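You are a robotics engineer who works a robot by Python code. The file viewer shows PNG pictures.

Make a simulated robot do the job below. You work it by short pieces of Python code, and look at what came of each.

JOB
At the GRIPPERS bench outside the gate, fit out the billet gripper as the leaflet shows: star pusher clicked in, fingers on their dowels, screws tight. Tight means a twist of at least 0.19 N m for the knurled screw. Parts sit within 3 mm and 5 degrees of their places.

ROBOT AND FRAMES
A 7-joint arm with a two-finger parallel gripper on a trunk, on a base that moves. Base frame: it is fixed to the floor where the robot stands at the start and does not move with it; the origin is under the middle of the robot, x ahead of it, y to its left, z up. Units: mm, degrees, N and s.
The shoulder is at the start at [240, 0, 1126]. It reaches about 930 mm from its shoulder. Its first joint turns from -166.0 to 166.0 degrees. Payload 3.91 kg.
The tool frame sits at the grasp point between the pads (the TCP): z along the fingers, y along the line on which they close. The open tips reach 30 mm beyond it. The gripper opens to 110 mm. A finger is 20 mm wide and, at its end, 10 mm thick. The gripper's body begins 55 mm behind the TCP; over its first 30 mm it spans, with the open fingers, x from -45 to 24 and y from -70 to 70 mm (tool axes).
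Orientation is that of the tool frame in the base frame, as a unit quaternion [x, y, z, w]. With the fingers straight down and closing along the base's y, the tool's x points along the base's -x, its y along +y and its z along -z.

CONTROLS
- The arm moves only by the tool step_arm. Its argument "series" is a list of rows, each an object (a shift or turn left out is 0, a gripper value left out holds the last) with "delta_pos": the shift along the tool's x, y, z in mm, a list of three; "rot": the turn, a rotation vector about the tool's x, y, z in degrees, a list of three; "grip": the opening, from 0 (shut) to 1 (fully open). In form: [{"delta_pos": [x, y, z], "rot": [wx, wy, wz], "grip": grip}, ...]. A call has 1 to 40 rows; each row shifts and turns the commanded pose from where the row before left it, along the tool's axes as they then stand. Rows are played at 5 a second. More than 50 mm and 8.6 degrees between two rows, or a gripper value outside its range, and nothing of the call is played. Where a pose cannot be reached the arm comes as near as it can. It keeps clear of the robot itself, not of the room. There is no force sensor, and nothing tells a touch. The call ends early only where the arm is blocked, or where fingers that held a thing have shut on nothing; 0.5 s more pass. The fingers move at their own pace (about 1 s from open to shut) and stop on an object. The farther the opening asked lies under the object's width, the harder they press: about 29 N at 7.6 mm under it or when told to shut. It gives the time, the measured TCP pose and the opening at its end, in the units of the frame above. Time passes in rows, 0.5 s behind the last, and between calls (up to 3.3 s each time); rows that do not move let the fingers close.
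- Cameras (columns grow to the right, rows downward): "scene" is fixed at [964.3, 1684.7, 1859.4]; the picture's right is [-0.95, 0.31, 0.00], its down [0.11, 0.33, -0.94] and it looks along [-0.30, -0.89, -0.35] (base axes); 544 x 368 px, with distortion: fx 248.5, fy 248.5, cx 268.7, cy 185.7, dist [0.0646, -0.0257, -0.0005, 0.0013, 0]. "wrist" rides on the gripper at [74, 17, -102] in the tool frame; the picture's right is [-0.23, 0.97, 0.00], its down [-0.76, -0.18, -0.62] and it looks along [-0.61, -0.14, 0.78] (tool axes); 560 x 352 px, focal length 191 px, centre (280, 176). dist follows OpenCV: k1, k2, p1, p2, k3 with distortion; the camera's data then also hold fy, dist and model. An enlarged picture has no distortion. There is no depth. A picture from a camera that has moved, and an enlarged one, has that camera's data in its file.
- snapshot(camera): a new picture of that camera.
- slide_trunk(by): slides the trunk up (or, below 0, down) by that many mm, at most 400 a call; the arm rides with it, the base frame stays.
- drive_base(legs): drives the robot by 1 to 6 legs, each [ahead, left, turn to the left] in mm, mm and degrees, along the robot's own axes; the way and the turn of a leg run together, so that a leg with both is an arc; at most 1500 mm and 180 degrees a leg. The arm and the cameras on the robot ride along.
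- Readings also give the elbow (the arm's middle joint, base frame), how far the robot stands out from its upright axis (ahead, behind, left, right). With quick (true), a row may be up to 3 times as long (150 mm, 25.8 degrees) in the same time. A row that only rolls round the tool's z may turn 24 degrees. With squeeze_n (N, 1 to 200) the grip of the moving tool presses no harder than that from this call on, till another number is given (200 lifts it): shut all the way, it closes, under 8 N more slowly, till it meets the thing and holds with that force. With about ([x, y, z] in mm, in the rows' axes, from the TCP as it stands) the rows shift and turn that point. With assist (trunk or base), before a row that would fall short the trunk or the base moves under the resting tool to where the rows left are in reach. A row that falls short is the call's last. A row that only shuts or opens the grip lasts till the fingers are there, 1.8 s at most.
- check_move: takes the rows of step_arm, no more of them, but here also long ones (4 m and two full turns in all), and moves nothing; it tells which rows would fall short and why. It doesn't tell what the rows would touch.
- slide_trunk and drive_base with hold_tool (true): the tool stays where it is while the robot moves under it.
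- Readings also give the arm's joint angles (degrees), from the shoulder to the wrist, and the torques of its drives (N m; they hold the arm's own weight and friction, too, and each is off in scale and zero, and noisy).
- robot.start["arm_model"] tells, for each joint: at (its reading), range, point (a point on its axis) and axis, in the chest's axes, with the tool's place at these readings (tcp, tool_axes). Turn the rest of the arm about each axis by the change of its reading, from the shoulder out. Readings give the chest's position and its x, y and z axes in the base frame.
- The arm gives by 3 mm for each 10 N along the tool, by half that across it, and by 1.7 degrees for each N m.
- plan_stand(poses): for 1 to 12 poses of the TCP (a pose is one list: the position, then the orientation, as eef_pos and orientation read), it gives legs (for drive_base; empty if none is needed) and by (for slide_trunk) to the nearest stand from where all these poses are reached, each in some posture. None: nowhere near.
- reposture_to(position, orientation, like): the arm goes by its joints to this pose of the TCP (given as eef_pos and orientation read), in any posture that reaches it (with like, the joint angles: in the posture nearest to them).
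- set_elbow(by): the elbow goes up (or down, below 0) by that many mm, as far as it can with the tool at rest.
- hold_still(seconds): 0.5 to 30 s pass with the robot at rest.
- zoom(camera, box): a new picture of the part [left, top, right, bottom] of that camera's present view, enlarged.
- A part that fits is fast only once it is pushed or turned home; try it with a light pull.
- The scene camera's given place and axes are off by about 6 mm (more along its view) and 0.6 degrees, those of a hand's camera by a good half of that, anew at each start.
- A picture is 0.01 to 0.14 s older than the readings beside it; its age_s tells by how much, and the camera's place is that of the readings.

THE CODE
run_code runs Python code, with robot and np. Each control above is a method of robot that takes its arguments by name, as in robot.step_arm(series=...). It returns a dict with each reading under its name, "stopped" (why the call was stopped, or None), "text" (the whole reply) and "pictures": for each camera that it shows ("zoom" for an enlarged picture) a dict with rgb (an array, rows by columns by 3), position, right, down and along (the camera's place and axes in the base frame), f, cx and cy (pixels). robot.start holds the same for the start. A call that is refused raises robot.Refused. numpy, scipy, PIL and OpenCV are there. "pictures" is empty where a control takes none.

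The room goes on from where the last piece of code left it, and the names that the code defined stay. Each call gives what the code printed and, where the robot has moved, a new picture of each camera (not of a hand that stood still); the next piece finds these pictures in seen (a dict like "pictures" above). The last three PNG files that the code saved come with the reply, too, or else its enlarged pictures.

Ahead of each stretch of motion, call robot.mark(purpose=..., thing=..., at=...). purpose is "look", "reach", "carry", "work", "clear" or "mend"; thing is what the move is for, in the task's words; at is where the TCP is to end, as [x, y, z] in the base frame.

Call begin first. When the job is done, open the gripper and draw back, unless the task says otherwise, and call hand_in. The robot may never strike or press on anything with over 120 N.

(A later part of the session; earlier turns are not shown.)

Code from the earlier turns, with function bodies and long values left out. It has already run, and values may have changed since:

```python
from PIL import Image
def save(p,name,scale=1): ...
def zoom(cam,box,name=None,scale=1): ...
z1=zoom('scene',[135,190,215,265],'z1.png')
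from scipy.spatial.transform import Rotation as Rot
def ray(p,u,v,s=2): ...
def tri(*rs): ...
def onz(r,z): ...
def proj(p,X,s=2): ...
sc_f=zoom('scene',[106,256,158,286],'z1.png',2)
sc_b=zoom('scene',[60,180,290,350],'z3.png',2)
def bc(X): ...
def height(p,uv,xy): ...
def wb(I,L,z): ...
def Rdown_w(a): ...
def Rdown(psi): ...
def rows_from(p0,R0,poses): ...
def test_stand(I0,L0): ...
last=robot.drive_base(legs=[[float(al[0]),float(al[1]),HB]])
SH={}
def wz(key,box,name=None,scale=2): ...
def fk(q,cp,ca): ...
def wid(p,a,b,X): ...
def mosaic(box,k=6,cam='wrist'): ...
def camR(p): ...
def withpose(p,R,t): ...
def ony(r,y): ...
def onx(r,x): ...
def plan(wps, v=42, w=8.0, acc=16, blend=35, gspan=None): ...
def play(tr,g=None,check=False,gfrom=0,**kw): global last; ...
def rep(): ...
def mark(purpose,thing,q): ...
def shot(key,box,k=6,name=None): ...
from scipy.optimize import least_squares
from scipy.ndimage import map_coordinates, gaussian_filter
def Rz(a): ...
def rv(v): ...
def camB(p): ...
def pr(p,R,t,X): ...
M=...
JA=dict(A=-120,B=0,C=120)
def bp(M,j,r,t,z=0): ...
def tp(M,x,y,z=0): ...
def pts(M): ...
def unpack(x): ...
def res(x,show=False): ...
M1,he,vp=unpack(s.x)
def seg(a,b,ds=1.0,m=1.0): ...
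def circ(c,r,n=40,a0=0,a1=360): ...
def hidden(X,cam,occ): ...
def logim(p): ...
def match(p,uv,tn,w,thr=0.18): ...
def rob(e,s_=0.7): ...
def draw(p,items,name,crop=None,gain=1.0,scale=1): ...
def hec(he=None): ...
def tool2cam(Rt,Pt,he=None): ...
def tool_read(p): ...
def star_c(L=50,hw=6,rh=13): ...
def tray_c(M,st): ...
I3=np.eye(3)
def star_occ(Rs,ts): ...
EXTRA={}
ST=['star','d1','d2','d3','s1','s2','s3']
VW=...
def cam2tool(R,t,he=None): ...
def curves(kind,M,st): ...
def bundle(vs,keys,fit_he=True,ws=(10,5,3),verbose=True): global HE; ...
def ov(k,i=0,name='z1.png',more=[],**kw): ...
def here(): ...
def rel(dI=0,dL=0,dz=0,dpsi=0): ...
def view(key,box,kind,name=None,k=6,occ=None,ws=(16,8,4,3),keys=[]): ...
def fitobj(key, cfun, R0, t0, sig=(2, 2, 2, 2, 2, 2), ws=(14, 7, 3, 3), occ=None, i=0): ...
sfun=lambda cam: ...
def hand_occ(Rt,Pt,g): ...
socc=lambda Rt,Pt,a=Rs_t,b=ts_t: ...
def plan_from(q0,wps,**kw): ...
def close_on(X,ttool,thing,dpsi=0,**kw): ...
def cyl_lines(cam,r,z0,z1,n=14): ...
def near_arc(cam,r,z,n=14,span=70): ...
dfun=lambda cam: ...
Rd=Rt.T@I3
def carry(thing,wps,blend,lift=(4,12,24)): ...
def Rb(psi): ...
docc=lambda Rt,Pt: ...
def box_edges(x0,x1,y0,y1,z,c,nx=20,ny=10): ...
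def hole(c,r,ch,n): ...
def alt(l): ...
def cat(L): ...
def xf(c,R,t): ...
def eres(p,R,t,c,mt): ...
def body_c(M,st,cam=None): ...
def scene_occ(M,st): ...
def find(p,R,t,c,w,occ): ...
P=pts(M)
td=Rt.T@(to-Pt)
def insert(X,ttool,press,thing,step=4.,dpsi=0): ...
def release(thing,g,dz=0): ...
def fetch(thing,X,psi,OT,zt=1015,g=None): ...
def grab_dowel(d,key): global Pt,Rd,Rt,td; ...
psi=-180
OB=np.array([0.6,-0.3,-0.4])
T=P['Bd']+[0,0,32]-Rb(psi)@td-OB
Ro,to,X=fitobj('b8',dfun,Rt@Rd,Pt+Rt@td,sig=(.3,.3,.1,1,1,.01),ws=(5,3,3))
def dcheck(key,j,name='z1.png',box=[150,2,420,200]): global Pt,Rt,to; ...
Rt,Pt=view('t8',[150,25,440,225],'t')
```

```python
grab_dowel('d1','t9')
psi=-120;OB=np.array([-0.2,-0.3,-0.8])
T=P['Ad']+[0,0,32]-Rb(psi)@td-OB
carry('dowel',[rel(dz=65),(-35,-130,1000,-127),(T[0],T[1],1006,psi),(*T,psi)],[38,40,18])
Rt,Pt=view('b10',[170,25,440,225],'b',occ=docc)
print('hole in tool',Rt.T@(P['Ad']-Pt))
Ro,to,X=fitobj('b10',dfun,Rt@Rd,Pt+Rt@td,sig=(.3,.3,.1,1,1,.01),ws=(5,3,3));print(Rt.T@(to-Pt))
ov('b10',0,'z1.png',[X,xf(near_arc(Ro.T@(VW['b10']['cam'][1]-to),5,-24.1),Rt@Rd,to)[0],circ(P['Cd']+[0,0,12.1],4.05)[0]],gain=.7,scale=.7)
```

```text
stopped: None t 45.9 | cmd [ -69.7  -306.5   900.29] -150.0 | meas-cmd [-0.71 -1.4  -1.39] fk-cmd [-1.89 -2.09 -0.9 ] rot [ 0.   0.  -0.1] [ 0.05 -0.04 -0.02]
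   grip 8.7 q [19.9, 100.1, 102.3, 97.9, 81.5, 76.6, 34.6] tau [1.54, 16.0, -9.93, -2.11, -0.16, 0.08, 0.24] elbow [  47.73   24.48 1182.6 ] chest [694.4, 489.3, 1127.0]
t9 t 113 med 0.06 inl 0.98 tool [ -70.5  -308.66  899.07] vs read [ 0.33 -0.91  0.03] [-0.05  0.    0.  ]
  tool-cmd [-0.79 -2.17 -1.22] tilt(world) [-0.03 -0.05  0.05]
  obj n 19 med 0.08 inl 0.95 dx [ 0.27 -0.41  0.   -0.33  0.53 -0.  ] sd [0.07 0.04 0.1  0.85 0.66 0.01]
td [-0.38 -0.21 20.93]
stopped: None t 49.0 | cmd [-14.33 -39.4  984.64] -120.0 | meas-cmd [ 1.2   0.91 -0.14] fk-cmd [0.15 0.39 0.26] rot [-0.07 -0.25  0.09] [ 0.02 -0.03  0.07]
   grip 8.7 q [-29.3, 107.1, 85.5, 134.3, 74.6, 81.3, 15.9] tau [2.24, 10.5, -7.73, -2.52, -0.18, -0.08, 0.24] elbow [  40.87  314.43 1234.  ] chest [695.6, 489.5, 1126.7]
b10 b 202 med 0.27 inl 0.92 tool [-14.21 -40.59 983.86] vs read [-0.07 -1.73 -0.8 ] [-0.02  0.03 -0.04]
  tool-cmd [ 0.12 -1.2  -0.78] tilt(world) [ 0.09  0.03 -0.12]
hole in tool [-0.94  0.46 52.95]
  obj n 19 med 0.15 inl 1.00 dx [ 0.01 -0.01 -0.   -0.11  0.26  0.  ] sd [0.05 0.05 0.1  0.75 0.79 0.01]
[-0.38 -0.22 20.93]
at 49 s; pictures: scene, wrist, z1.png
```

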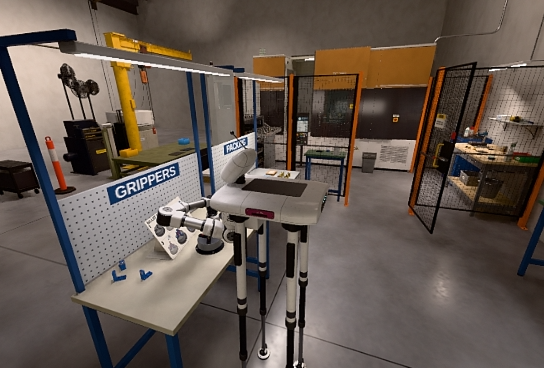

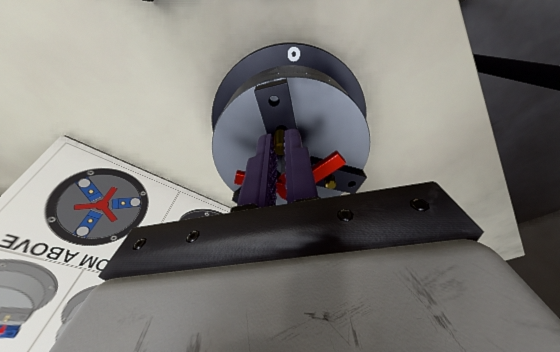

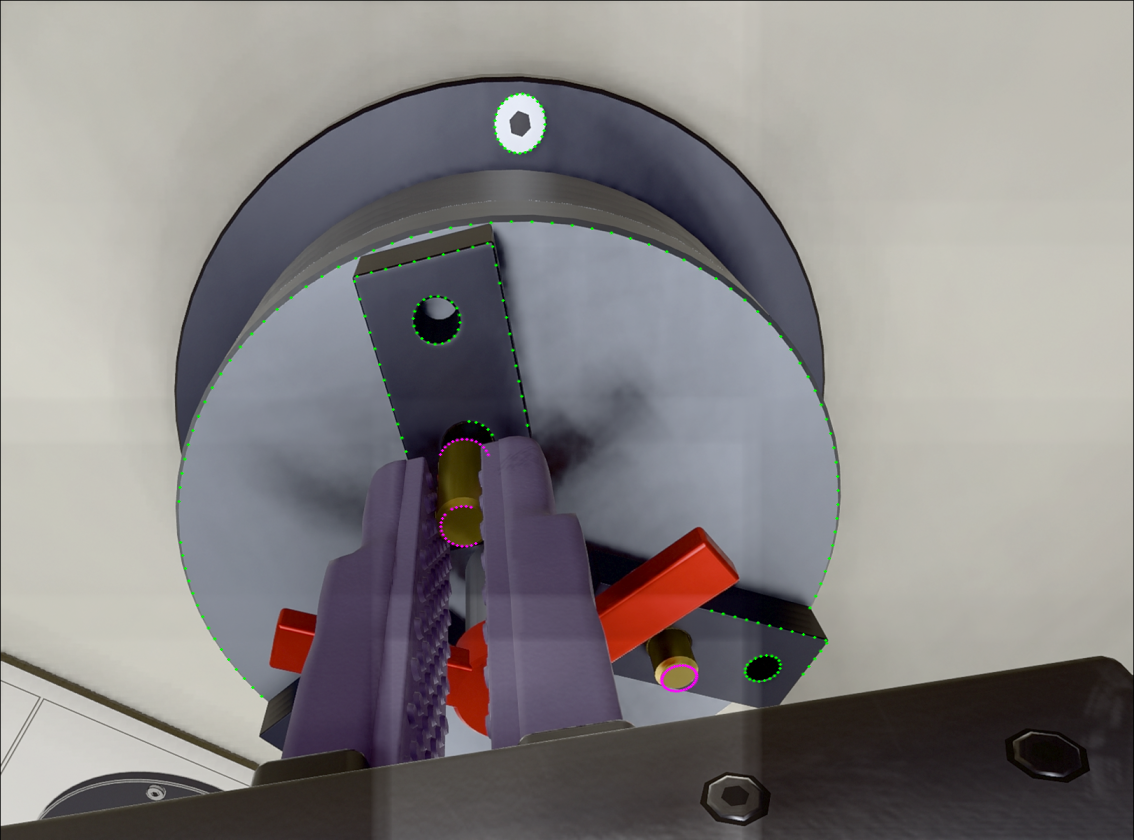

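```python
pl=shot('leaf',[30,155,165,255]);Image.fromarray(pl['rgb'][::-1,::-1]).save('z2.png')
insert(P['Ad']+[0,0,12],td,4.5,'dowel')
ST.append('DA')
dcheck('b11','A',box=[170,25,440,225])
# fingers from the earlier picture
pv=withpose(SH['v1_f'],*VW['v1']['cam'])
R_,t_=vp['sc'][:2];ps=withpose(sc_f,R_,t_)
for n,a_,b_ in [('f3 screw',(336,149),(899,413)),('f1 screw',(657,409),(369,485)),('f1 dowel',(719,446),(261,508)),('f2 low',(568,553),(323,363)),('f2 low2',(497,542),(422,322)),('f3 top',(444,186),(794,362)),('f3 topb',(461,267),(728,340)),('f3 low',(497,68),(798,569))]:
    print(n,*tri(ray(pv,*a_),ray(ps,*b_)))
pb=withpose(sc_b,R_,t_)
for n,uv in dict(peg1=(160,452),peg2=(650,120),leafFL=(526,350),leafFR=(643,210),leafBL=(407,342)).items(): print(n,onz(ray(pb,*uv),847))
pz=withpose(z1,R_,t_);pl1=withpose(SH['v1_l'],*VW['v1']['cam'])
print('leaf top right',*tri(ray(pz,285,30,1),ray(pl1,1120-890,704-17)))
```

```text
shift [ -0.31   0.86 -20.02]
stopped: None t 50.6 | cmd [-14.64 -38.53 960.12] -120.0 | meas-cmd [-0.21 -0.02  4.78] fk-cmd [ 0.25 -0.7   3.22] rot [-0.05 -0.36  0.09] [ 0.02 -0.24  0.09]
   grip 8.7 q [-28.5, 106.0, 88.9, 134.9, 77.8, 79.8, 15.0] tau [4.41, 7.32, -4.98, -1.39, -0.24, -1.21, 0.21] elbow [  46.74  311.77 1223.4 ] chest [695.4, 489.2, 1126.0]
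b11 b 162 med 0.46 inl 0.93 tool [-14.56 -39.85 963.42] vs read [ 0.07 -1.35 -0.34] [-0.15 -0.03 -0.  ]
  tool-cmd [ 0.08 -1.32  3.3 ] tilt(world) [ 0.1  -0.16 -0.12]
  obj n 20 med 0.10 inl 0.95 dx [ 0.02 -0.01 -0.03 -0.36  0.24 -0.  ] sd [0.07 0.07 0.16 0.73 0.75 0.01]
dowel top over hole [ 0.05 -0.13 11.55] in tool [-0.38 -0.23 20.96] [-0.38 -0.21 20.93]
f3 screw [189.65 359.51 859.3 ] [0.56, 0.56]
f1 screw [305.25 430.24 858.82] [0.69, 0.69]
f1 dowel [325.23 447.01 858.88] [0.75, 0.75]
f2 low [374.23 385.88 847.55] [0.9, 0.9]
f2 low2 [363.   362.65 847.51] [0.5, 0.5]
f3 top [178.71 397.13 907.77] [0.77, 0.77]
f3 topb [205.02 394.3  905.99] [0.45, 0.45]
f3 low [180.44 408.27 847.87] [0.43, 0.43]
peg1 [463.69 530.05 847.  ]
peg2 [ 441.26 -545.28  847.  ]
leafFL [156.68 199.39 847.  ]
leafFR [ 231.63 -209.3   847.  ]
leafBL [338.28 241.3  847.  ]
leaf top right [ 381.24 -186.24 1109.82] [0.3, 0.3]
at 51 s; pictures: scene, wrist, z2.png, z1.png
```

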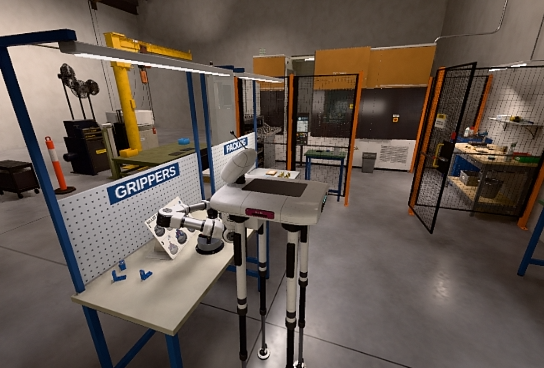

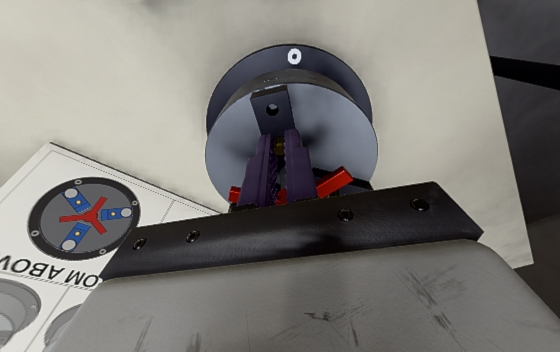

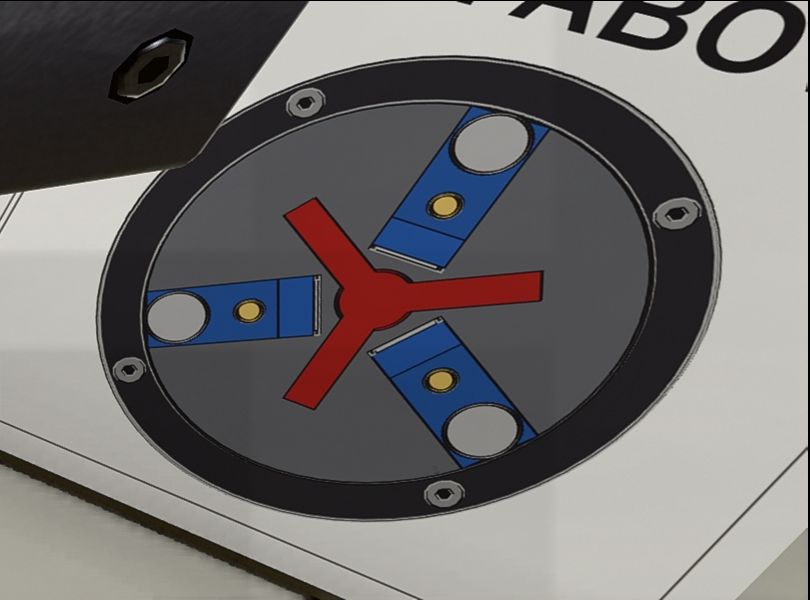

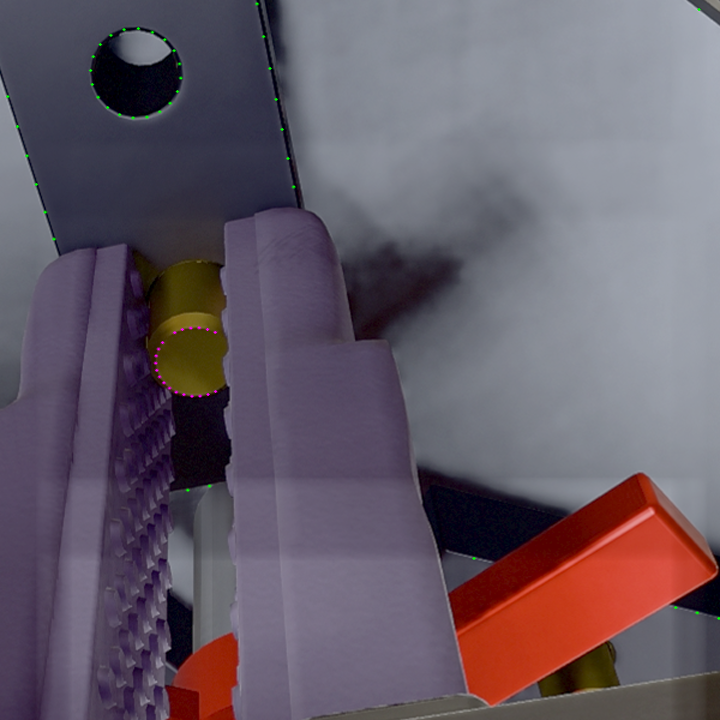

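```python
FM=dict(x0=-22.,x1=38.,xu=-10.,hw=13.,h=12.,H=60.,rd=5.4,rs=4.5,ch=.4,hch=.3)
def vedge(x,y,sx,sy,z0,z1,c,n): a=seg((x-sx*c,y,z0),(x-sx*c,y,z1),n);return a[0],a[1],seg((x,y-sy*c,z0),(x,y-sy*c,z1),n)[0]
def fin_c(F=None):
    F=F or FM;hw=F['hw'];c=F['ch']
    e=box_edges(F['xu'],F['x1'],-hw,hw,F['h'],c,30,16);cs=[e[0],e[1],e[3]]
    cs+=box_edges(F['x0'],F['xu'],-hw,hw,F['H'],c,10,20)
    cs+=[hole((0,0,F['h']),F['rd'],F['hch'],30),hole((26,0,F['h']),F['rs'],F['hch'],30)]
    for sy in(1,-1):
        cs+=[vedge(F['xu'],sy*hw,1,sy,F['h'],F['H'],c,20),vedge(F['x0'],sy*hw,-1,sy,0,F['H'],c,20),seg((F['x0'],sy*hw,c),(F['x1'],sy*hw,c),20)]
    cs+=[seg((F['x1'],-hw,c),(F['x1'],hw,c),14),seg((F['x0'],-hw,c),(F['x0'],hw,c),14)]
    return cat(cs)
def fin_occ(R,t,e=-.35): F=FM;return [('box',R,t,(F['x0']-e,-F['hw']-e,0),(F['x1']+e,F['hw']+e,F['h']+e)),('box',R,t,(F['x0']-e,-F['hw']-e,0),(F['xu']+e,F['hw']+e,F['H']+e))]
ffun=lambda cam: fin_c()
VW['v1f']=dict(VW['v1']);VW['v1f']['ims']=[(SH['v1_f'],'b')]
FP={}
for n,a,t_ in(('f3',-94,(191.5,385.4,847)),('f1',-140,(325.2,447,847))):
    Ro,to,X=fitobj('v1f',ffun,Rz(a),np.array(t_),sig=(2,2,.2,.02,.02,2),ws=(5,3,2),occ=fin_occ)
    FP[n]=(Ro,to);print(n,to,Rot.from_matrix(Ro).as_euler('zyx',degrees=True))
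del VW['v1f']
def yaw(R): return np.degrees(np.arctan2(R[1,0],R[0,0]))
GP=np.array([-14,0,68.])
Ro,to=FP['f3'];D=to+Ro@GP;psi=yaw(Ro)
release('dowel',20,3.6)
q=(*(D+[0,0,1]),psi);h=here()
tr=plan([(h[0],h[1],1028,h[3]),(120,300,1005,psi),(D[0],D[1],975,psi),q],blend=[20,60,30])
play(tr,check=True)
mark('reach','finger',q);play(tr,g=44,gfrom=4)
def fview(key,box,f0,name='z1.png',ws=(24,14,8,5,4),sig=(3,3,1,.15,.15,2),scale=.7):
    global Rt,Pt
    p=shot(key,box);v=dict(ims=[(p,'f')],st=list(ST),g=last['grip_width'],read=tool_read(p));v['cam']=tool2cam(*v['read']);VW[key]=v
    Rt,Pt=v['read'];Ro,to,X=fitobj(key,ffun,*f0,sig=sig,ws=ws,occ=fin_occ)
    print('finger',to,yaw(Ro),'grasp point in tool',Rt.T@(to+Ro@GP-Pt),'dyaw',(yaw(Ro)-yaw(Rt)+90)%180-90)
    draw(p,[(pr(p,*v['cam'],X),(255,255,0))],name,gain=.7,scale=scale)
    return Ro,to
FP['f3']=fview('f3a',[190,25,385,215],FP['f3'],scale=1)
```

```text
obj n 285 med 0.22 inl 1.00 dx [-0.1  -0.21 -0.13 -0.01  0.    0.18] sd [0.12 0.06 0.19 0.02 0.02 0.12]
f3 [191.4  385.19 846.87] [-93.82   0.    -0.01]
  obj n 213 med 0.39 inl 0.96 dx [-0.37 -0.15 -0.12 -0.    0.   -0.05] sd [0.19 0.06 0.2  0.02 0.02 0.19]
f1 [324.83 446.85 846.88] [-140.05    0.     -0.  ]
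stopped: None t 51.5 | cmd [-14.64 -38.53 963.72] -120.0 | meas-cmd [-0.95 -0.86  1.08] fk-cmd [-0.1   0.52 -0.04] rot [ 0.02 -0.11  0.2 ] [ 0.05 -0.25  0.14]
   grip 20.7 q [-28.6, 106.1, 88.7, 135.1, 77.7, 79.8, 14.9] tau [1.28, 9.58, -7.23, -1.54, -0.2, -0.24, 0.21] elbow [  43.59  309.95 1224.6 ] chest [696.5, 489.4, 1125.7]
17 every row is in reach
stopped: None t 55.4 | cmd [192.33 399.17 915.86] -93.82 | meas-cmd [ 0.13 -1.09 -1.36] fk-cmd [ 0.9   0.56 -1.83] rot [0.   0.   0.02] [ 0.07 -0.05  0.14]
   grip 43.8 q [-74.9, 92.4, 93.0, 99.7, 88.2, 86.6, 69.6] tau [1.91, 15.34, -9.82, -1.13, -0.13, 0.01, 0.27] elbow [-149.82  512.83 1142.1 ] chest [696.5, 489.2, 1125.7]
  obj n 281 med 0.44 inl 0.92 dx [-0.04  2.91 -1.75  0.32 -0.09  0.31] sd [0.02 0.03 0.08 0.07 0.04 0.04]
finger [191.35 388.11 845.11] -93.50388831429609 grasp point in tool [-2.31  0.9   0.98] dyaw 0.41797755418755855
at 55 s; pictures: scene, wrist, z1.png
```

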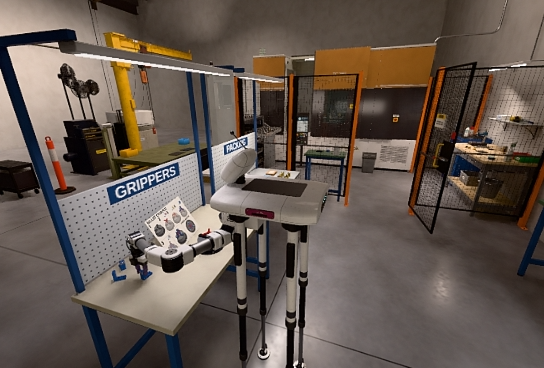

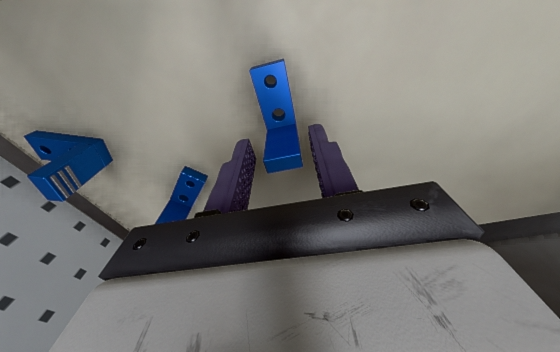

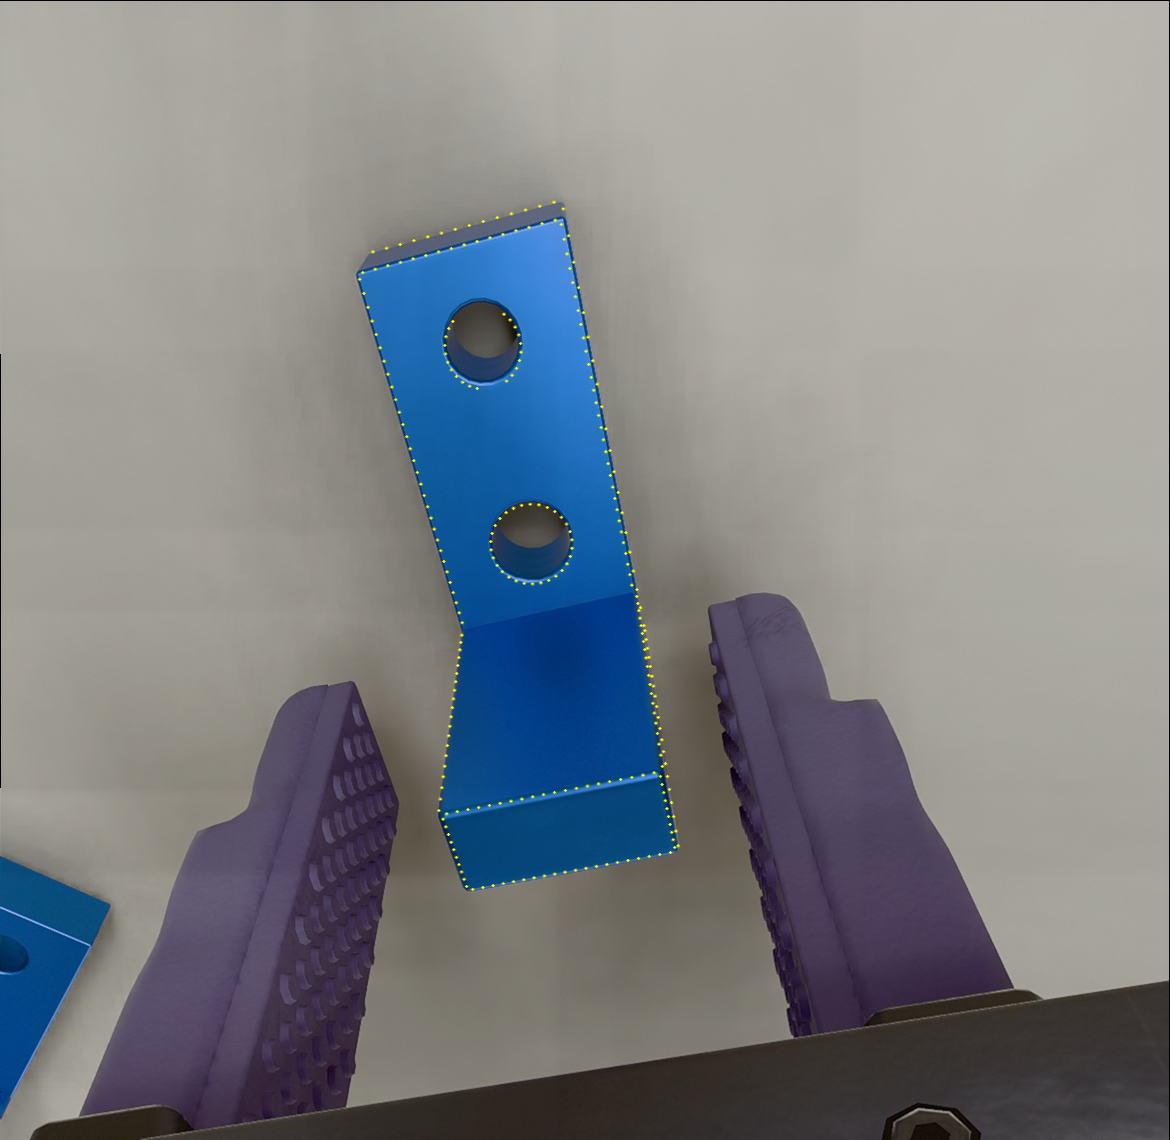

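```python
pL=shot('f3aL',[15,120,215,232])
cam3=VW['f3a']['cam']
FP['f2']=(Rz(-26),np.array([368.6+22*.9,374.3-22*.438+1.5,846.5]))
FP['f3']=(Rz(-93.5),np.array([191.35,387.2,846.3]));FP['f1']=(FP['f1'][0],FP['f1'][1]+[0,1.5,-.5])
FV=[(SH['f3a'],cam3,'f3',44),(pL,cam3,'f2',44),(pL,cam3,'f1',44),(SH['v1_f'],VW['v1']['cam'],'f3',110),(SH['v1_f'],VW['v1']['cam'],'f1',110)]
# hand-picked corners for a start
def fpts(F): return dict(d=(0,0,F['h']),s=(26,0,F['h']),oP=(F['x1'],F['hw'],F['h']),oM=(F['x1'],-F['hw'],F['h']),obP=(F['x1'],F['hw'],0),obM=(F['x1'],-F['hw'],0),kP=(F['xu'],F['hw'],F['h']),kM=(F['xu'],-F['hw'],F['h']),
   tP=(F['xu'],F['hw'],F['H']),tM=(F['xu'],-F['hw'],F['H']),iP=(F['x0'],F['hw'],F['H']),iM=(F['x0'],-F['hw'],F['H']),ibM=(F['x0'],-F['hw'],0))
hp=[(SH['f3a'],cam3,1,'f3',dict(d=(531,541.5),s=(483,341.5),oP=(356,273),oM=(567,217),obP=(370,252),obM=(564,202),kP=(462,631),kM=(637,591),tP=(438,816),tM=(664,771),iP=(466,892),iM=(680,851))),
    (SH['v1_f'],VW['v1']['cam'],2,'f3',dict(d=(426,138),s=(336,149),oP=(310,192),oM=(288,115),obM=(292,95),tM=(443,187),tP=(461,268),iP=(505,262),iM=(490,182),ibM=(497,68))),
    (SH['v1_f'],VW['v1']['cam'],2,'f1',dict(d=(719,446),s=(657,409),oP=(605,418),oM=(657,369),obM=(655,347),obP=(605,396),tM=(787,543),iM=(810,558),kP=(719,484),ibM=(792,429)))]
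fk_=['x0','x1','xu','hw','h','H']
def r_(x):
    F=dict(FM);F.update(zip(fk_,x));Q=fpts(F);r=[]
    for i,(p,cam,s_,n,o) in enumerate(hp):
        d=x[6+6*i:12+6*i];R=rv(d[3:])@FP[n][0];t=FP[n][1]+d[:3];r.append(d/np.array([2,2,1,.15,.15,2]))
        r+=[pr(p,*cam,R@np.array(Q[k])+t)-np.array(uv)/s_ for k,uv in o.items()]
    return np.concatenate(r)
s=least_squares(r_,np.r_[[FM[k] for k in fk_],np.zeros(18)]);print(s.x,np.abs(s.fun).max())
FM.update(zip(fk_,s.x));FM['hw']=13.
poses=[(rv(s.x[9+6*i:12+6*i])@FP[n][0],FP[n][1]+s.x[6+6*i:9+6*i]) for i,n in enumerate(['f3','f3','f1'])]
VW['f3aL']=dict(VW['f3a']);VW['f3aL']['ims']=[(pL,'f')]
ov_=[]
for n in('f2','f1'):
    Ro,to,X=fitobj('f3aL',ffun,*FP[n],sig=(2,2,.5,.1,.1,2),ws=(20,12,8,5,3),occ=fin_occ);poses.append((Ro,to));ov_.append((pr(pL,*cam3,X),(255,255,0)));print(n,to,yaw(Ro))
draw(pL,ov_,'z1.png',gain=.7)
```

```text
[-21.81  36.77 -10.55  12.86  12.25  59.67  -0.41  -0.36   0.46  -0.01  -0.06  -0.27   0.23  -2.32   0.06  -0.    -0.04  -0.59   0.05  -1.51   0.02
  -0.     0.     0.34] 1.7924809876251402
  obj n 192 med 0.35 inl 0.96 dx [-0.74  0.7   0.39  0.14 -0.09  0.55] sd [0.1  0.02 0.07 0.04 0.03 0.05]
f2 [387.66 366.86 846.89] -25.446649086079162
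  obj n 183 med 0.39 inl 0.92 dx [ 0.19  0.66 -0.17  0.08  0.03  0.36] sd [0.15 0.11 0.16 0.08 0.08 0.06]
f1 [325.03 449.01 846.22] -139.68361048525773
at 55 s; pictures: z1.png
```

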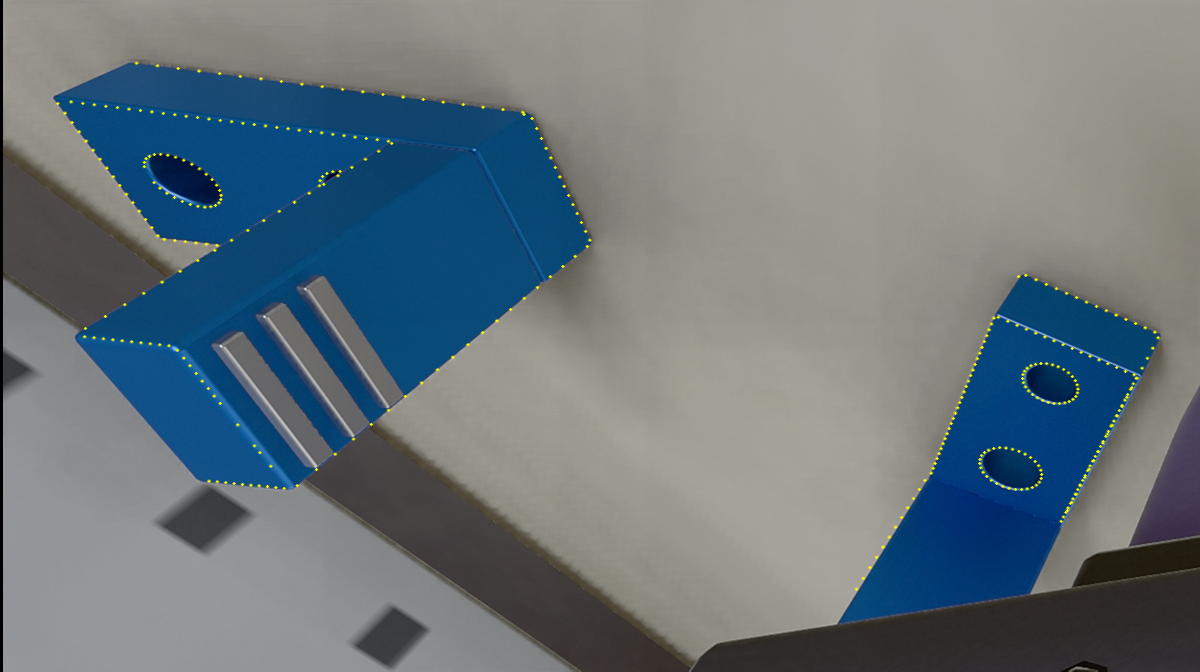

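```python
FV=[(SH['f3a'],cam3,44),(SH['v1_f'],VW['v1']['cam'],110),(SH['v1_f'],VW['v1']['cam'],110),(pL,cam3,44),(pL,cam3,44)]
FM.update(x0=-22,x1=37,h=12,H=60,xu=-10.3)
fk_=['x0','x1','xu','hw','h','H','rd','rs','ch','hch']
for w in(7,5,4,3):
    mts=[find(p,*cam,xf(fin_c(),*po),w,fin_occ(*po)+hand_occ(*cam2tool(*cam),g)) for (p,cam,g),po in zip(FV,poses)]
    def r_(x,show=False):
        F=dict(FM);F.update({k:FM[k]+x[i] for i,k in enumerate(fk_)});c=fin_c(F);r=[]
        for i,((p,cam,g),po) in enumerate(zip(FV,poses)):
            d=x[10+6*i:16+6*i];R=rv(d[3:])@po[0];r+=[d[:3]/1,np.degrees(R[:2,2])/.12]
            e=eres(p,*cam,xf(c,R,po[1]+d[:3]),mts[i]);r.append(rob(e)*.6)
            if show: print(len(e),np.median(np.abs(e)),np.mean(np.abs(e)<1.5))
        return np.concatenate(r)
    s=least_squares(r_,np.zeros(40),max_nfev=30)
    if w==3: r_(s.x,True)
    FM.update({k:FM[k]+s.x[i] for i,k in enumerate(fk_)})
    poses=[(rv(s.x[13+6*i:16+6*i])@po[0],po[1]+s.x[10+6*i:13+6*i]) for i,po in enumerate(poses)]
print({k:round(float(v),2) for k,v in FM.items()})
for po in poses: print(po[1],Rot.from_matrix(po[0]).as_euler('zyx',degrees=True))
FP.update(f3=poses[0],f2=poses[3],f1=poses[4])
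Ro,to=FP['f3'];print('grasp point in tool',Rt.T@(to+Ro@GP-Pt),yaw(Ro)-yaw(Rt))
draw(SH['f3a'],[(pr(SH['f3a'],*cam3,xf(fin_c(),*poses[0])[0][mts[0][2]]),(255,255,0))],'z1.png',crop=(300,180,750,920),scale=1.5)
pw=withpose(pL,*cam3)
for uv in [(0,146),(450,480),(760,670),(0,272),(560,650)]: print(onz(ray(pw,*uv,1),846.8))
```

```text
291 0.2126376527461429 0.9965635738831615
288 0.127142463698449 0.9722222222222222
213 0.2516674294283012 0.9953051643192489
209 0.33223718662607826 0.9234449760765551
182 0.2981709577387146 0.9010989010989011
{'x0': -21.98, 'x1': 37.0, 'xu': -10.3, 'hw': 12.94, 'h': 11.51, 'H': 59.22, 'rd': 5.32, 'rs': 4.48, 'ch': 0.32, 'hch': 0.34}
[191.12 386.94 847.07] [-93.77  -0.1    0.06]
[191.36 384.86 847.14] [-93.71  -0.02  -0.05]
[326.   446.59 845.58] [-139.82   -0.01   -0.01]
[386.26 366.45 848.3 ] [-25.19  -0.08   0.15]
[324.63 448.72 847.07] [-139.65   -0.01    0.06]
grasp point in tool [-1.43  1.02 -0.92] 0.15626703485436622
[452.55 343.98 846.8 ]
[451.31 427.11 846.8 ]
[437.48 500.95 846.8 ]
[481.62 362.12 846.8 ]
[478.11 480.42 846.8 ]
at 55 s; pictures: z1.png
```

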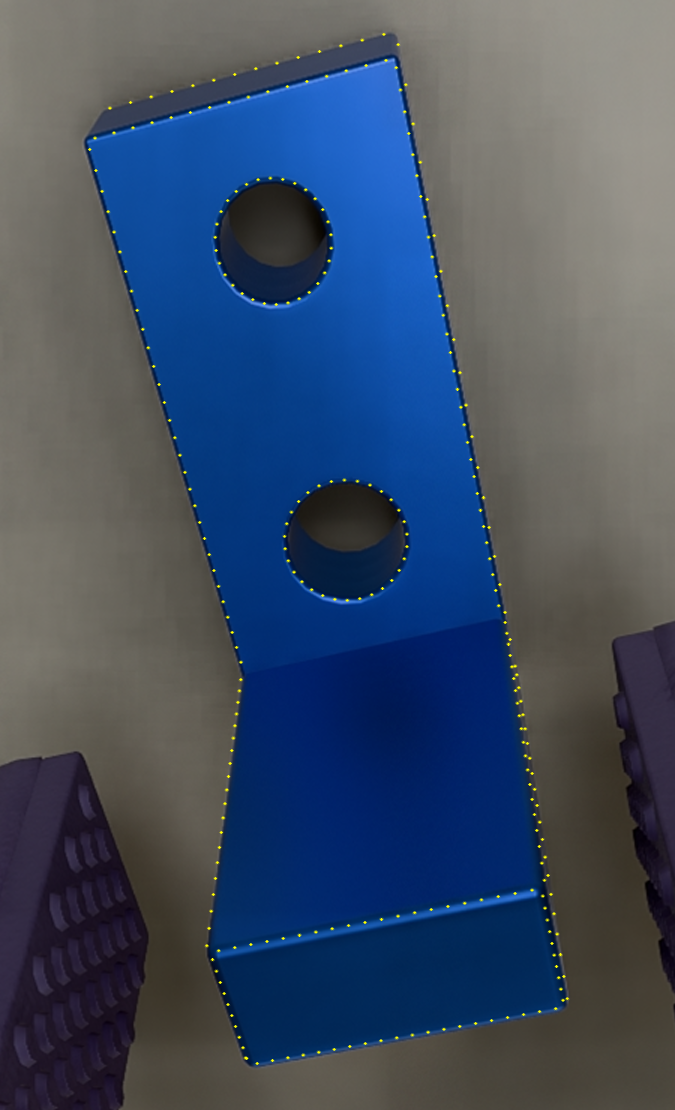

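```python
Ro,to=FP['f3']
close_on(to+Ro@GP,[-0.6,-.2,-.4],'finger')
Ro,to=fview('f3b',[215,40,345,195],FP['f3'],ws=(12,8,5,3),sig=(1,1,1,.3,.3,1))
Rf_t=Rt.T@Ro;tf_t=Rt.T@(to-Pt);print(tf_t,Rot.from_matrix(Rb(0)@Rf_t).as_euler('zyx',degrees=True))
assert 22<last['grip_width']<27
psi=0.2
T=P['Bd']+[0,0,18]-Rb(psi)@tf_t-np.array([0,-.5,-.5])
carry('finger',[rel(dz=80),(115,220,1045,-50),(T[0]+12,T[1],1058,psi),(*T,psi)],[50,60,22])
focc=lambda Rt,Pt,a=Rf_t,b=tf_t: fin_occ(Rt@a,Pt+Rt@b,.8)
def fcheck(key,j,box,name='z1.png',scale=.7):
    global Rt,Pt,Ro,to
    Rt,Pt=view(key,box,'b',occ=focc,ws=(16,8,5,4))
    Ro,to,X=fitobj(key,ffun,Rt@Rf_t,Pt+Rt@tf_t,sig=(.5,.5,.5,.5,.5,.5),ws=(5,4,3),occ=fin_occ)
    Rj=Rz(M['ba']+JA[j])
    print('finger vs jaw',Rj.T@(to-P[j+'d']),Rot.from_matrix(Rj.T@Ro).as_euler('zyx',degrees=True),'screw hole',Rj.T@(to+Ro@[26,0,0]-P[j+'s']))
    ov(key,0,name,[X],gain=.7,scale=scale)
fcheck('b12','B',[170,25,440,225])
```

```text
stopped: None t 56.4 | cmd [191.17 400.08 916.38] -93.82 | meas-cmd [ 0.05 -2.2  -1.88] fk-cmd [ 0.95  0.08 -1.18] rot [0.1  0.05 0.13] [ 0.04 -0.06  0.14]
   grip 25.4 q [-75.1, 92.5, 92.9, 99.9, 88.1, 86.7, 69.6] tau [1.92, 16.07, -10.54, -0.84, -0.24, 0.07, 0.23] elbow [-147.79  515.43 1139.9 ] chest [696.6, 489.1, 1125.7]
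  obj n 227 med 0.36 inl 0.97 dx [ 0.45 -0.33 -0.06 -1.08 -0.33 -0.58] sd [0.02 0.02 0.09 0.07 0.05 0.04]
finger [191.57 386.61 847.01] -94.34988664293667 grasp point in tool [-2.42 -0.03  0.47] dyaw -0.3869428324498472
[12.82 -0.45 68.2 ] [-0.38 -1.04  0.44]
stopped: None t 60.6 | cmd [  35.89   -2.89 1017.61] 0.2 | meas-cmd [-0.89 -1.54 -2.71] fk-cmd [-0.73 -0.76 -2.33] rot [ 0.11 -0.04  0.22] [-0.02 -0.07  0.24]
   grip 25.4 q [-37.3, 108.2, 81.9, 129.5, 70.8, 84.5, -92.2] tau [1.11, 10.33, -8.79, -3.16, -0.2, 0.13, 0.26] elbow [  17.46  357.53 1246.6 ] chest [696.5, 489.1, 1126.0]
b12 b 191 med 0.24 inl 0.93 tool [  36.31   -4.98 1015.54] vs read [ 1.32 -0.84  0.19] [-0.08 -0.02  0.04]
  tool-cmd [ 0.42 -2.1  -2.08] tilt(world) [-0.08  0.05 -0.19]
  obj n 215 med 0.37 inl 0.93 dx [ 0.14  0.14 -1.1  -0.16 -1.09  0.11] sd [0.02 0.04 0.08 0.14 0.08 0.04]
finger vs jaw [ 0.5  -1.6  15.31] [-0.43 -2.09  0.2 ] screw hole [ 0.48 -1.79 16.26]
at 61 s; pictures: scene, wrist, z1.png
```

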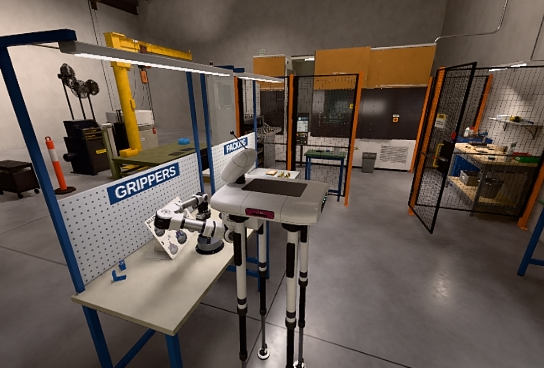

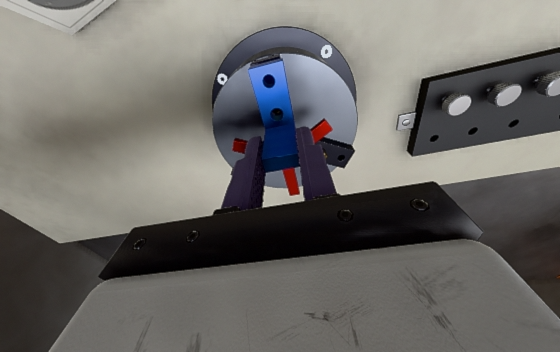

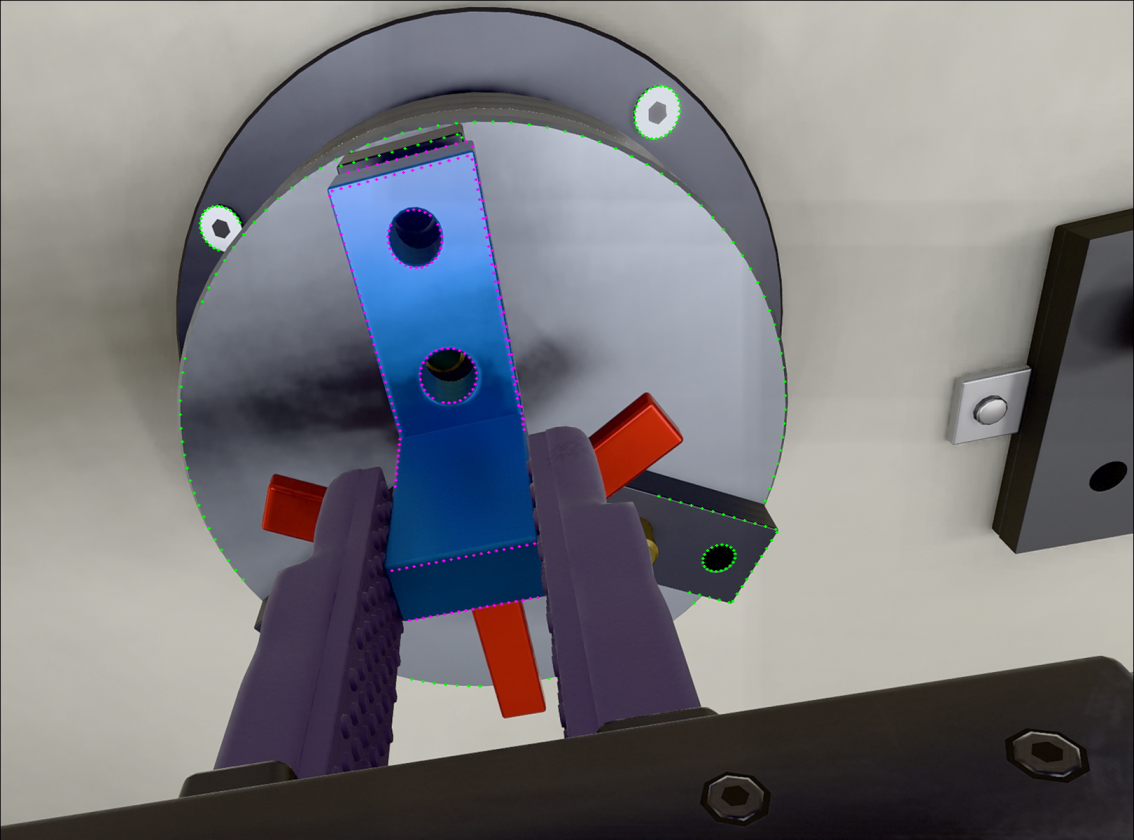

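```python
def crop(p,box):
    l,t=p['box'][:2];return p['rgb'][(box[1]-t)*6:(box[3]-t)*6,(box[0]-l)*6:(box[2]-l)*6]
bx=[240,52,310,178]
A,B,Cc=[crop(SH[k],bx) for k in('f3a','f3b','b12')]
def eg(a):
    g=np.sqrt(a.astype(np.float32)+8);g=gaussian_filter(g,(.7,.7,0));return np.clip(np.sqrt((np.gradient(g,axis=0)**2+np.gradient(g,axis=1)**2).mean(-1))*450,0,255)
im=np.stack([eg(B),eg(Cc),eg(Cc)],-1).astype(np.uint8)
Image.fromarray(np.hstack([B,Cc,im])).resize((1890,1134),Image.BICUBIC).save('z1.png')
v=VW['f3b'];Rt_,Pt_=v['read']
Ro_,to_,X=fitobj('f3b',ffun,Rz(-93.9),FP['f3'][1],sig=(1,1,1,.01,.01,1),ws=(8,5,4,3),occ=fin_occ)
print(Rt_.T@(to_-Pt_),yaw(Ro_)-yaw(Rt_))
Ro,to,X=fitobj('b12',ffun,Rt@Rt_.T@Ro_,Pt+Rt@Rt_.T@(to_-Pt_),sig=(1,1,.05,.01,.01,1),ws=(5,4,3),occ=fin_occ)
print(Rt.T@(to-Pt),to-P['Bd'],yaw(Ro))
```

```text
obj n 221 med 0.25 inl 0.95 dx [ 0.25 -0.37  0.51  0.   -0.   -0.24] sd [0.01 0.02 0.04 0.01 0.01 0.03]
[12.88 -0.26 67.64] -0.18108656215179053
  obj n 221 med 0.44 inl 0.99 dx [ 0.08 -0.03  0.2   0.   -0.01 -0.03] sd [0.02 0.01 0.03 0.01 0.01 0.04]
[12.96 -0.23 67.44] [ 0.5  -1.96 17.18] -0.1936719244490873
at 61 s; pictures: z1.png
```

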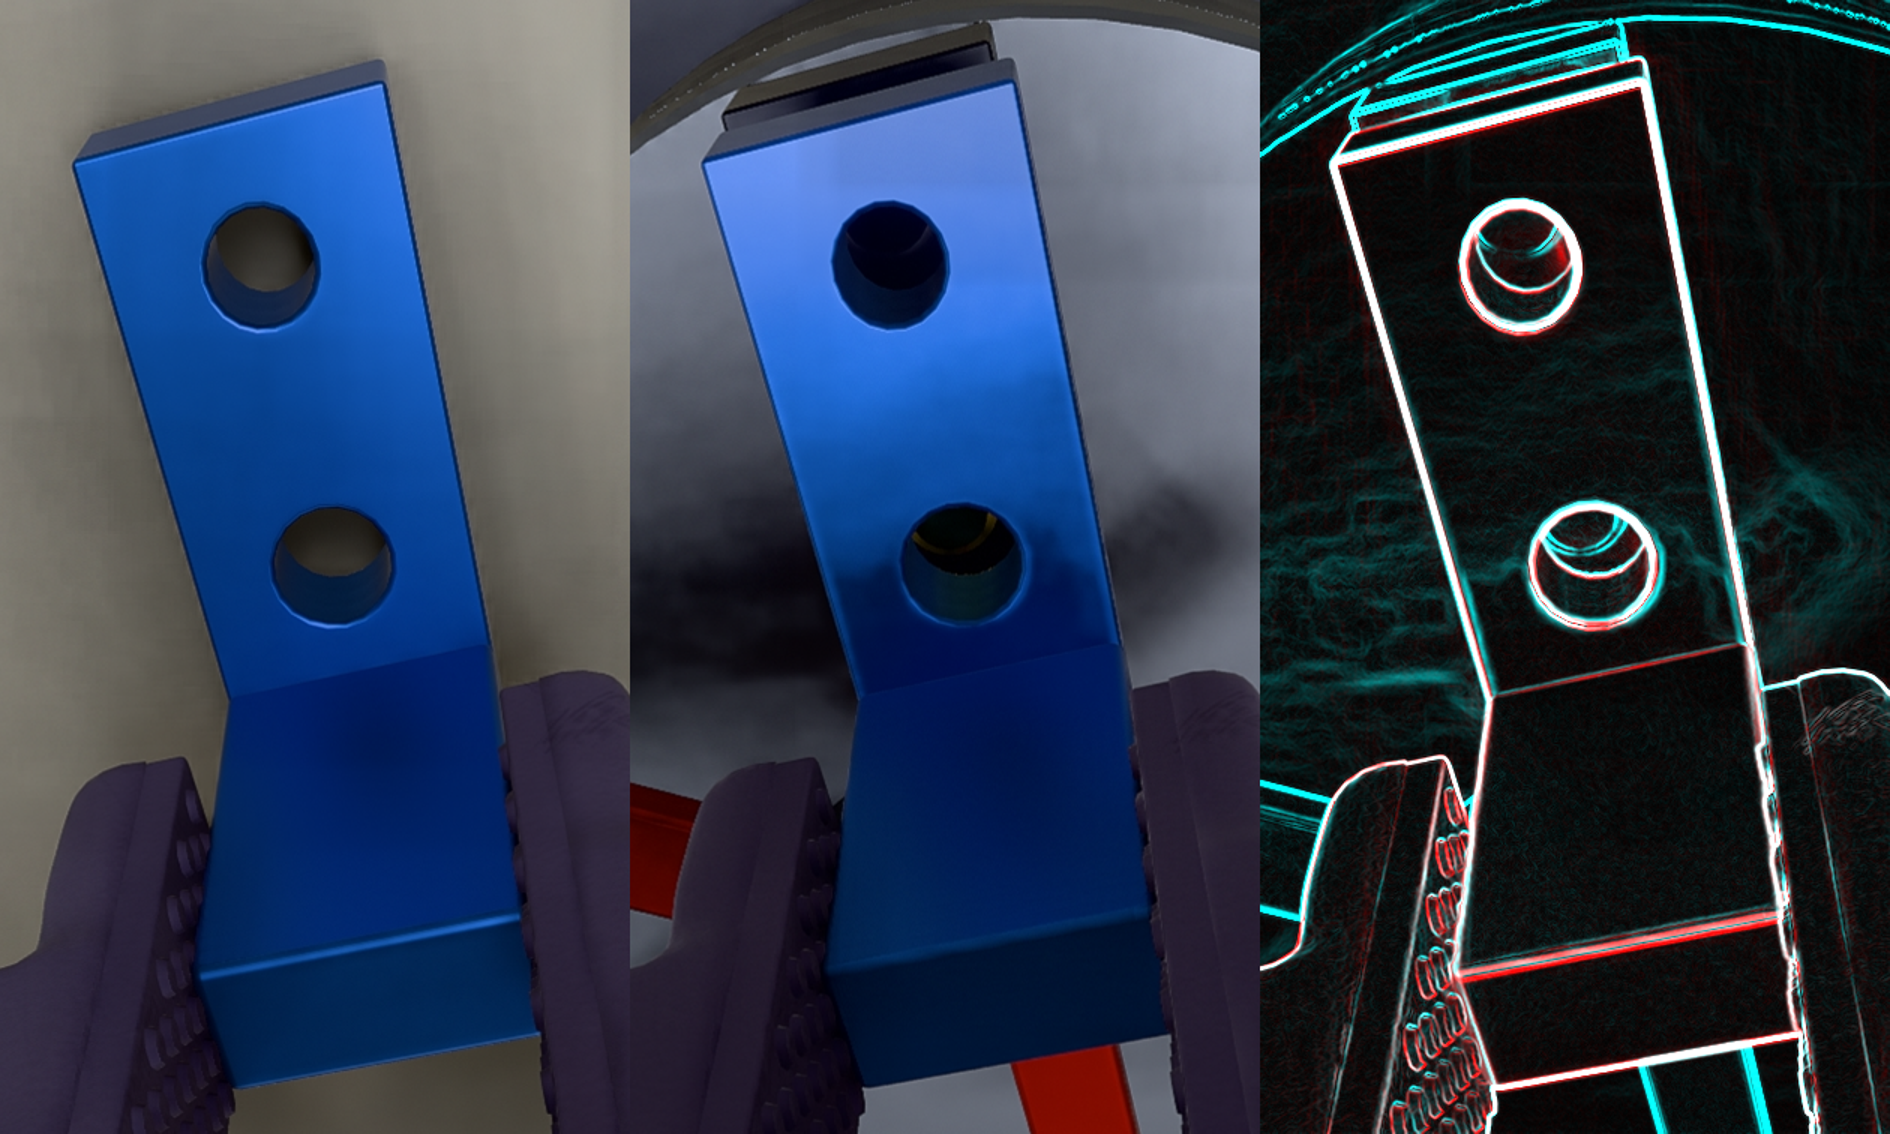

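```python
Rf_t=Rt.T@Ro;tf_t=Rt.T@(to-Pt)
def fcheck(key,j,box,name='z1.png',scale=.7):
    global Rt,Pt,Ro,to
    Rt,Pt=view(key,box,'b',occ=focc,ws=(16,8,5,4))
    Ro,to,X=fitobj(key,ffun,Rt@Rf_t,Pt+Rt@tf_t,sig=(.5,.5,.03,.01,.01,.5),ws=(5,4,3),occ=fin_occ)
    Rj=Rz(M['ba']+JA[j])
    print('finger vs jaw',Rj.T@(to-P[j+'d']),Rot.from_matrix(Rj.T@Ro).as_euler('zyx',degrees=True),'screw hole',Rj.T@(to+Ro@[26,0,0]-P[j+'s']))
    ov(key,0,name,[X],gain=.7,scale=scale)
def fset(j,press=3):
    dp=(M['ba']+JA[j]-yaw(Ro)+180)%360-180
    insert(P[j+'d'],Rt.T@Rz(dp)@(to-Pt),press,'finger',dpsi=dp)
fset('B')
fcheck('b13','B',[190,15,385,225],scale=.9)
```

```text
shift [ -0.49   1.87 -17.18]
stopped: None t 62.0 | cmd [ 35.4   -1.02 997.43] 0.58 | meas-cmd [ 0.44 -1.88  1.37] fk-cmd [-0.15 -0.11  1.2 ] rot [0.   0.   0.24] [-0.09 -0.01  0.19]
   grip 25.4 q [-37.4, 107.3, 84.3, 130.4, 73.1, 83.0, -92.9] tau [1.02, 10.2, -5.97, -2.86, 0.26, 0.02, 0.28] elbow [  15.16  357.39 1236.  ] chest [696.3, 489.6, 1126.2]
b13 b 188 med 0.27 inl 0.94 tool [ 36.52  -2.67 998.96] vs read [ 1.33 -1.01  0.52] [-0.06 -0.05  0.08]
  tool-cmd [ 1.12 -1.65  1.53] tilt(world) [-0.13 -0.02 -0.12]
  obj n 220 med 0.37 inl 1.00 dx [ 0.02 -0.03  0.07 -0.   -0.01 -0.03] sd [0.01 0.01 0.02 0.01 0.01 0.04]
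finger vs jaw [0.81 0.37 0.69] [ 0.04 -0.09 -0.18] screw hole [0.81 0.38 0.73]
at 62 s; pictures: scene, wrist, z1.png
```

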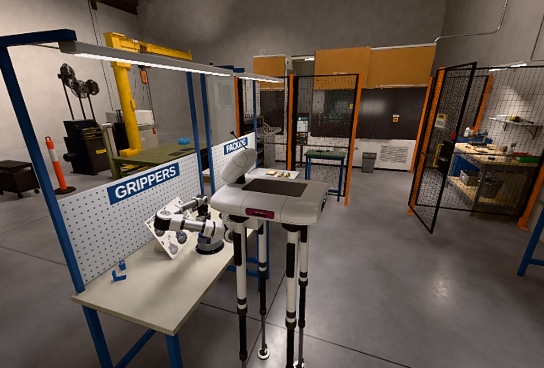

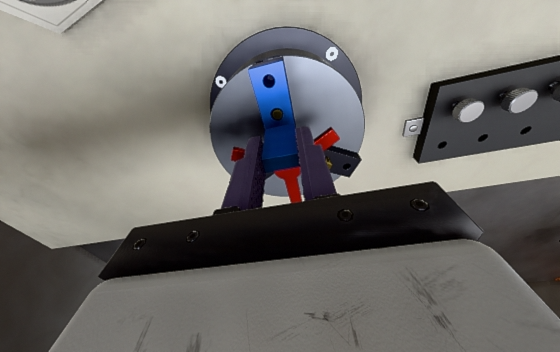

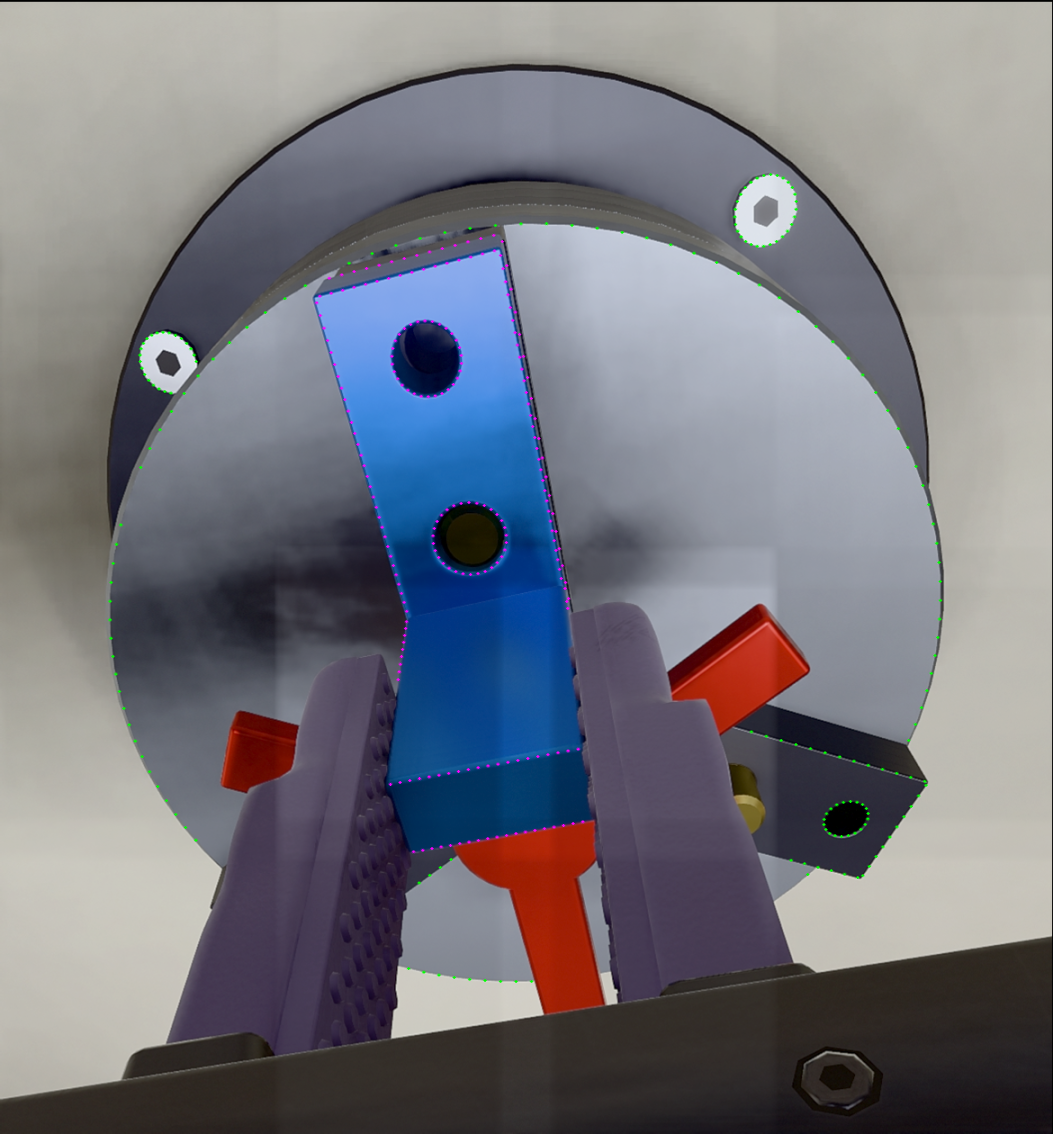

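```python
ov('b13',0,'z1.png',[circ(P['Bs'],4.2)[0],circ(P['Bd']+[0,0,12.1],4.05)[0]],gain=.5,scale=3.5,crop=(330,230,640,660))
ST.append('FB');EXTRA['FB']=fin_occ(Rz(M['ba']),P['Bd'],.8)
```

```text
at 62 s; pictures: z1.png
```

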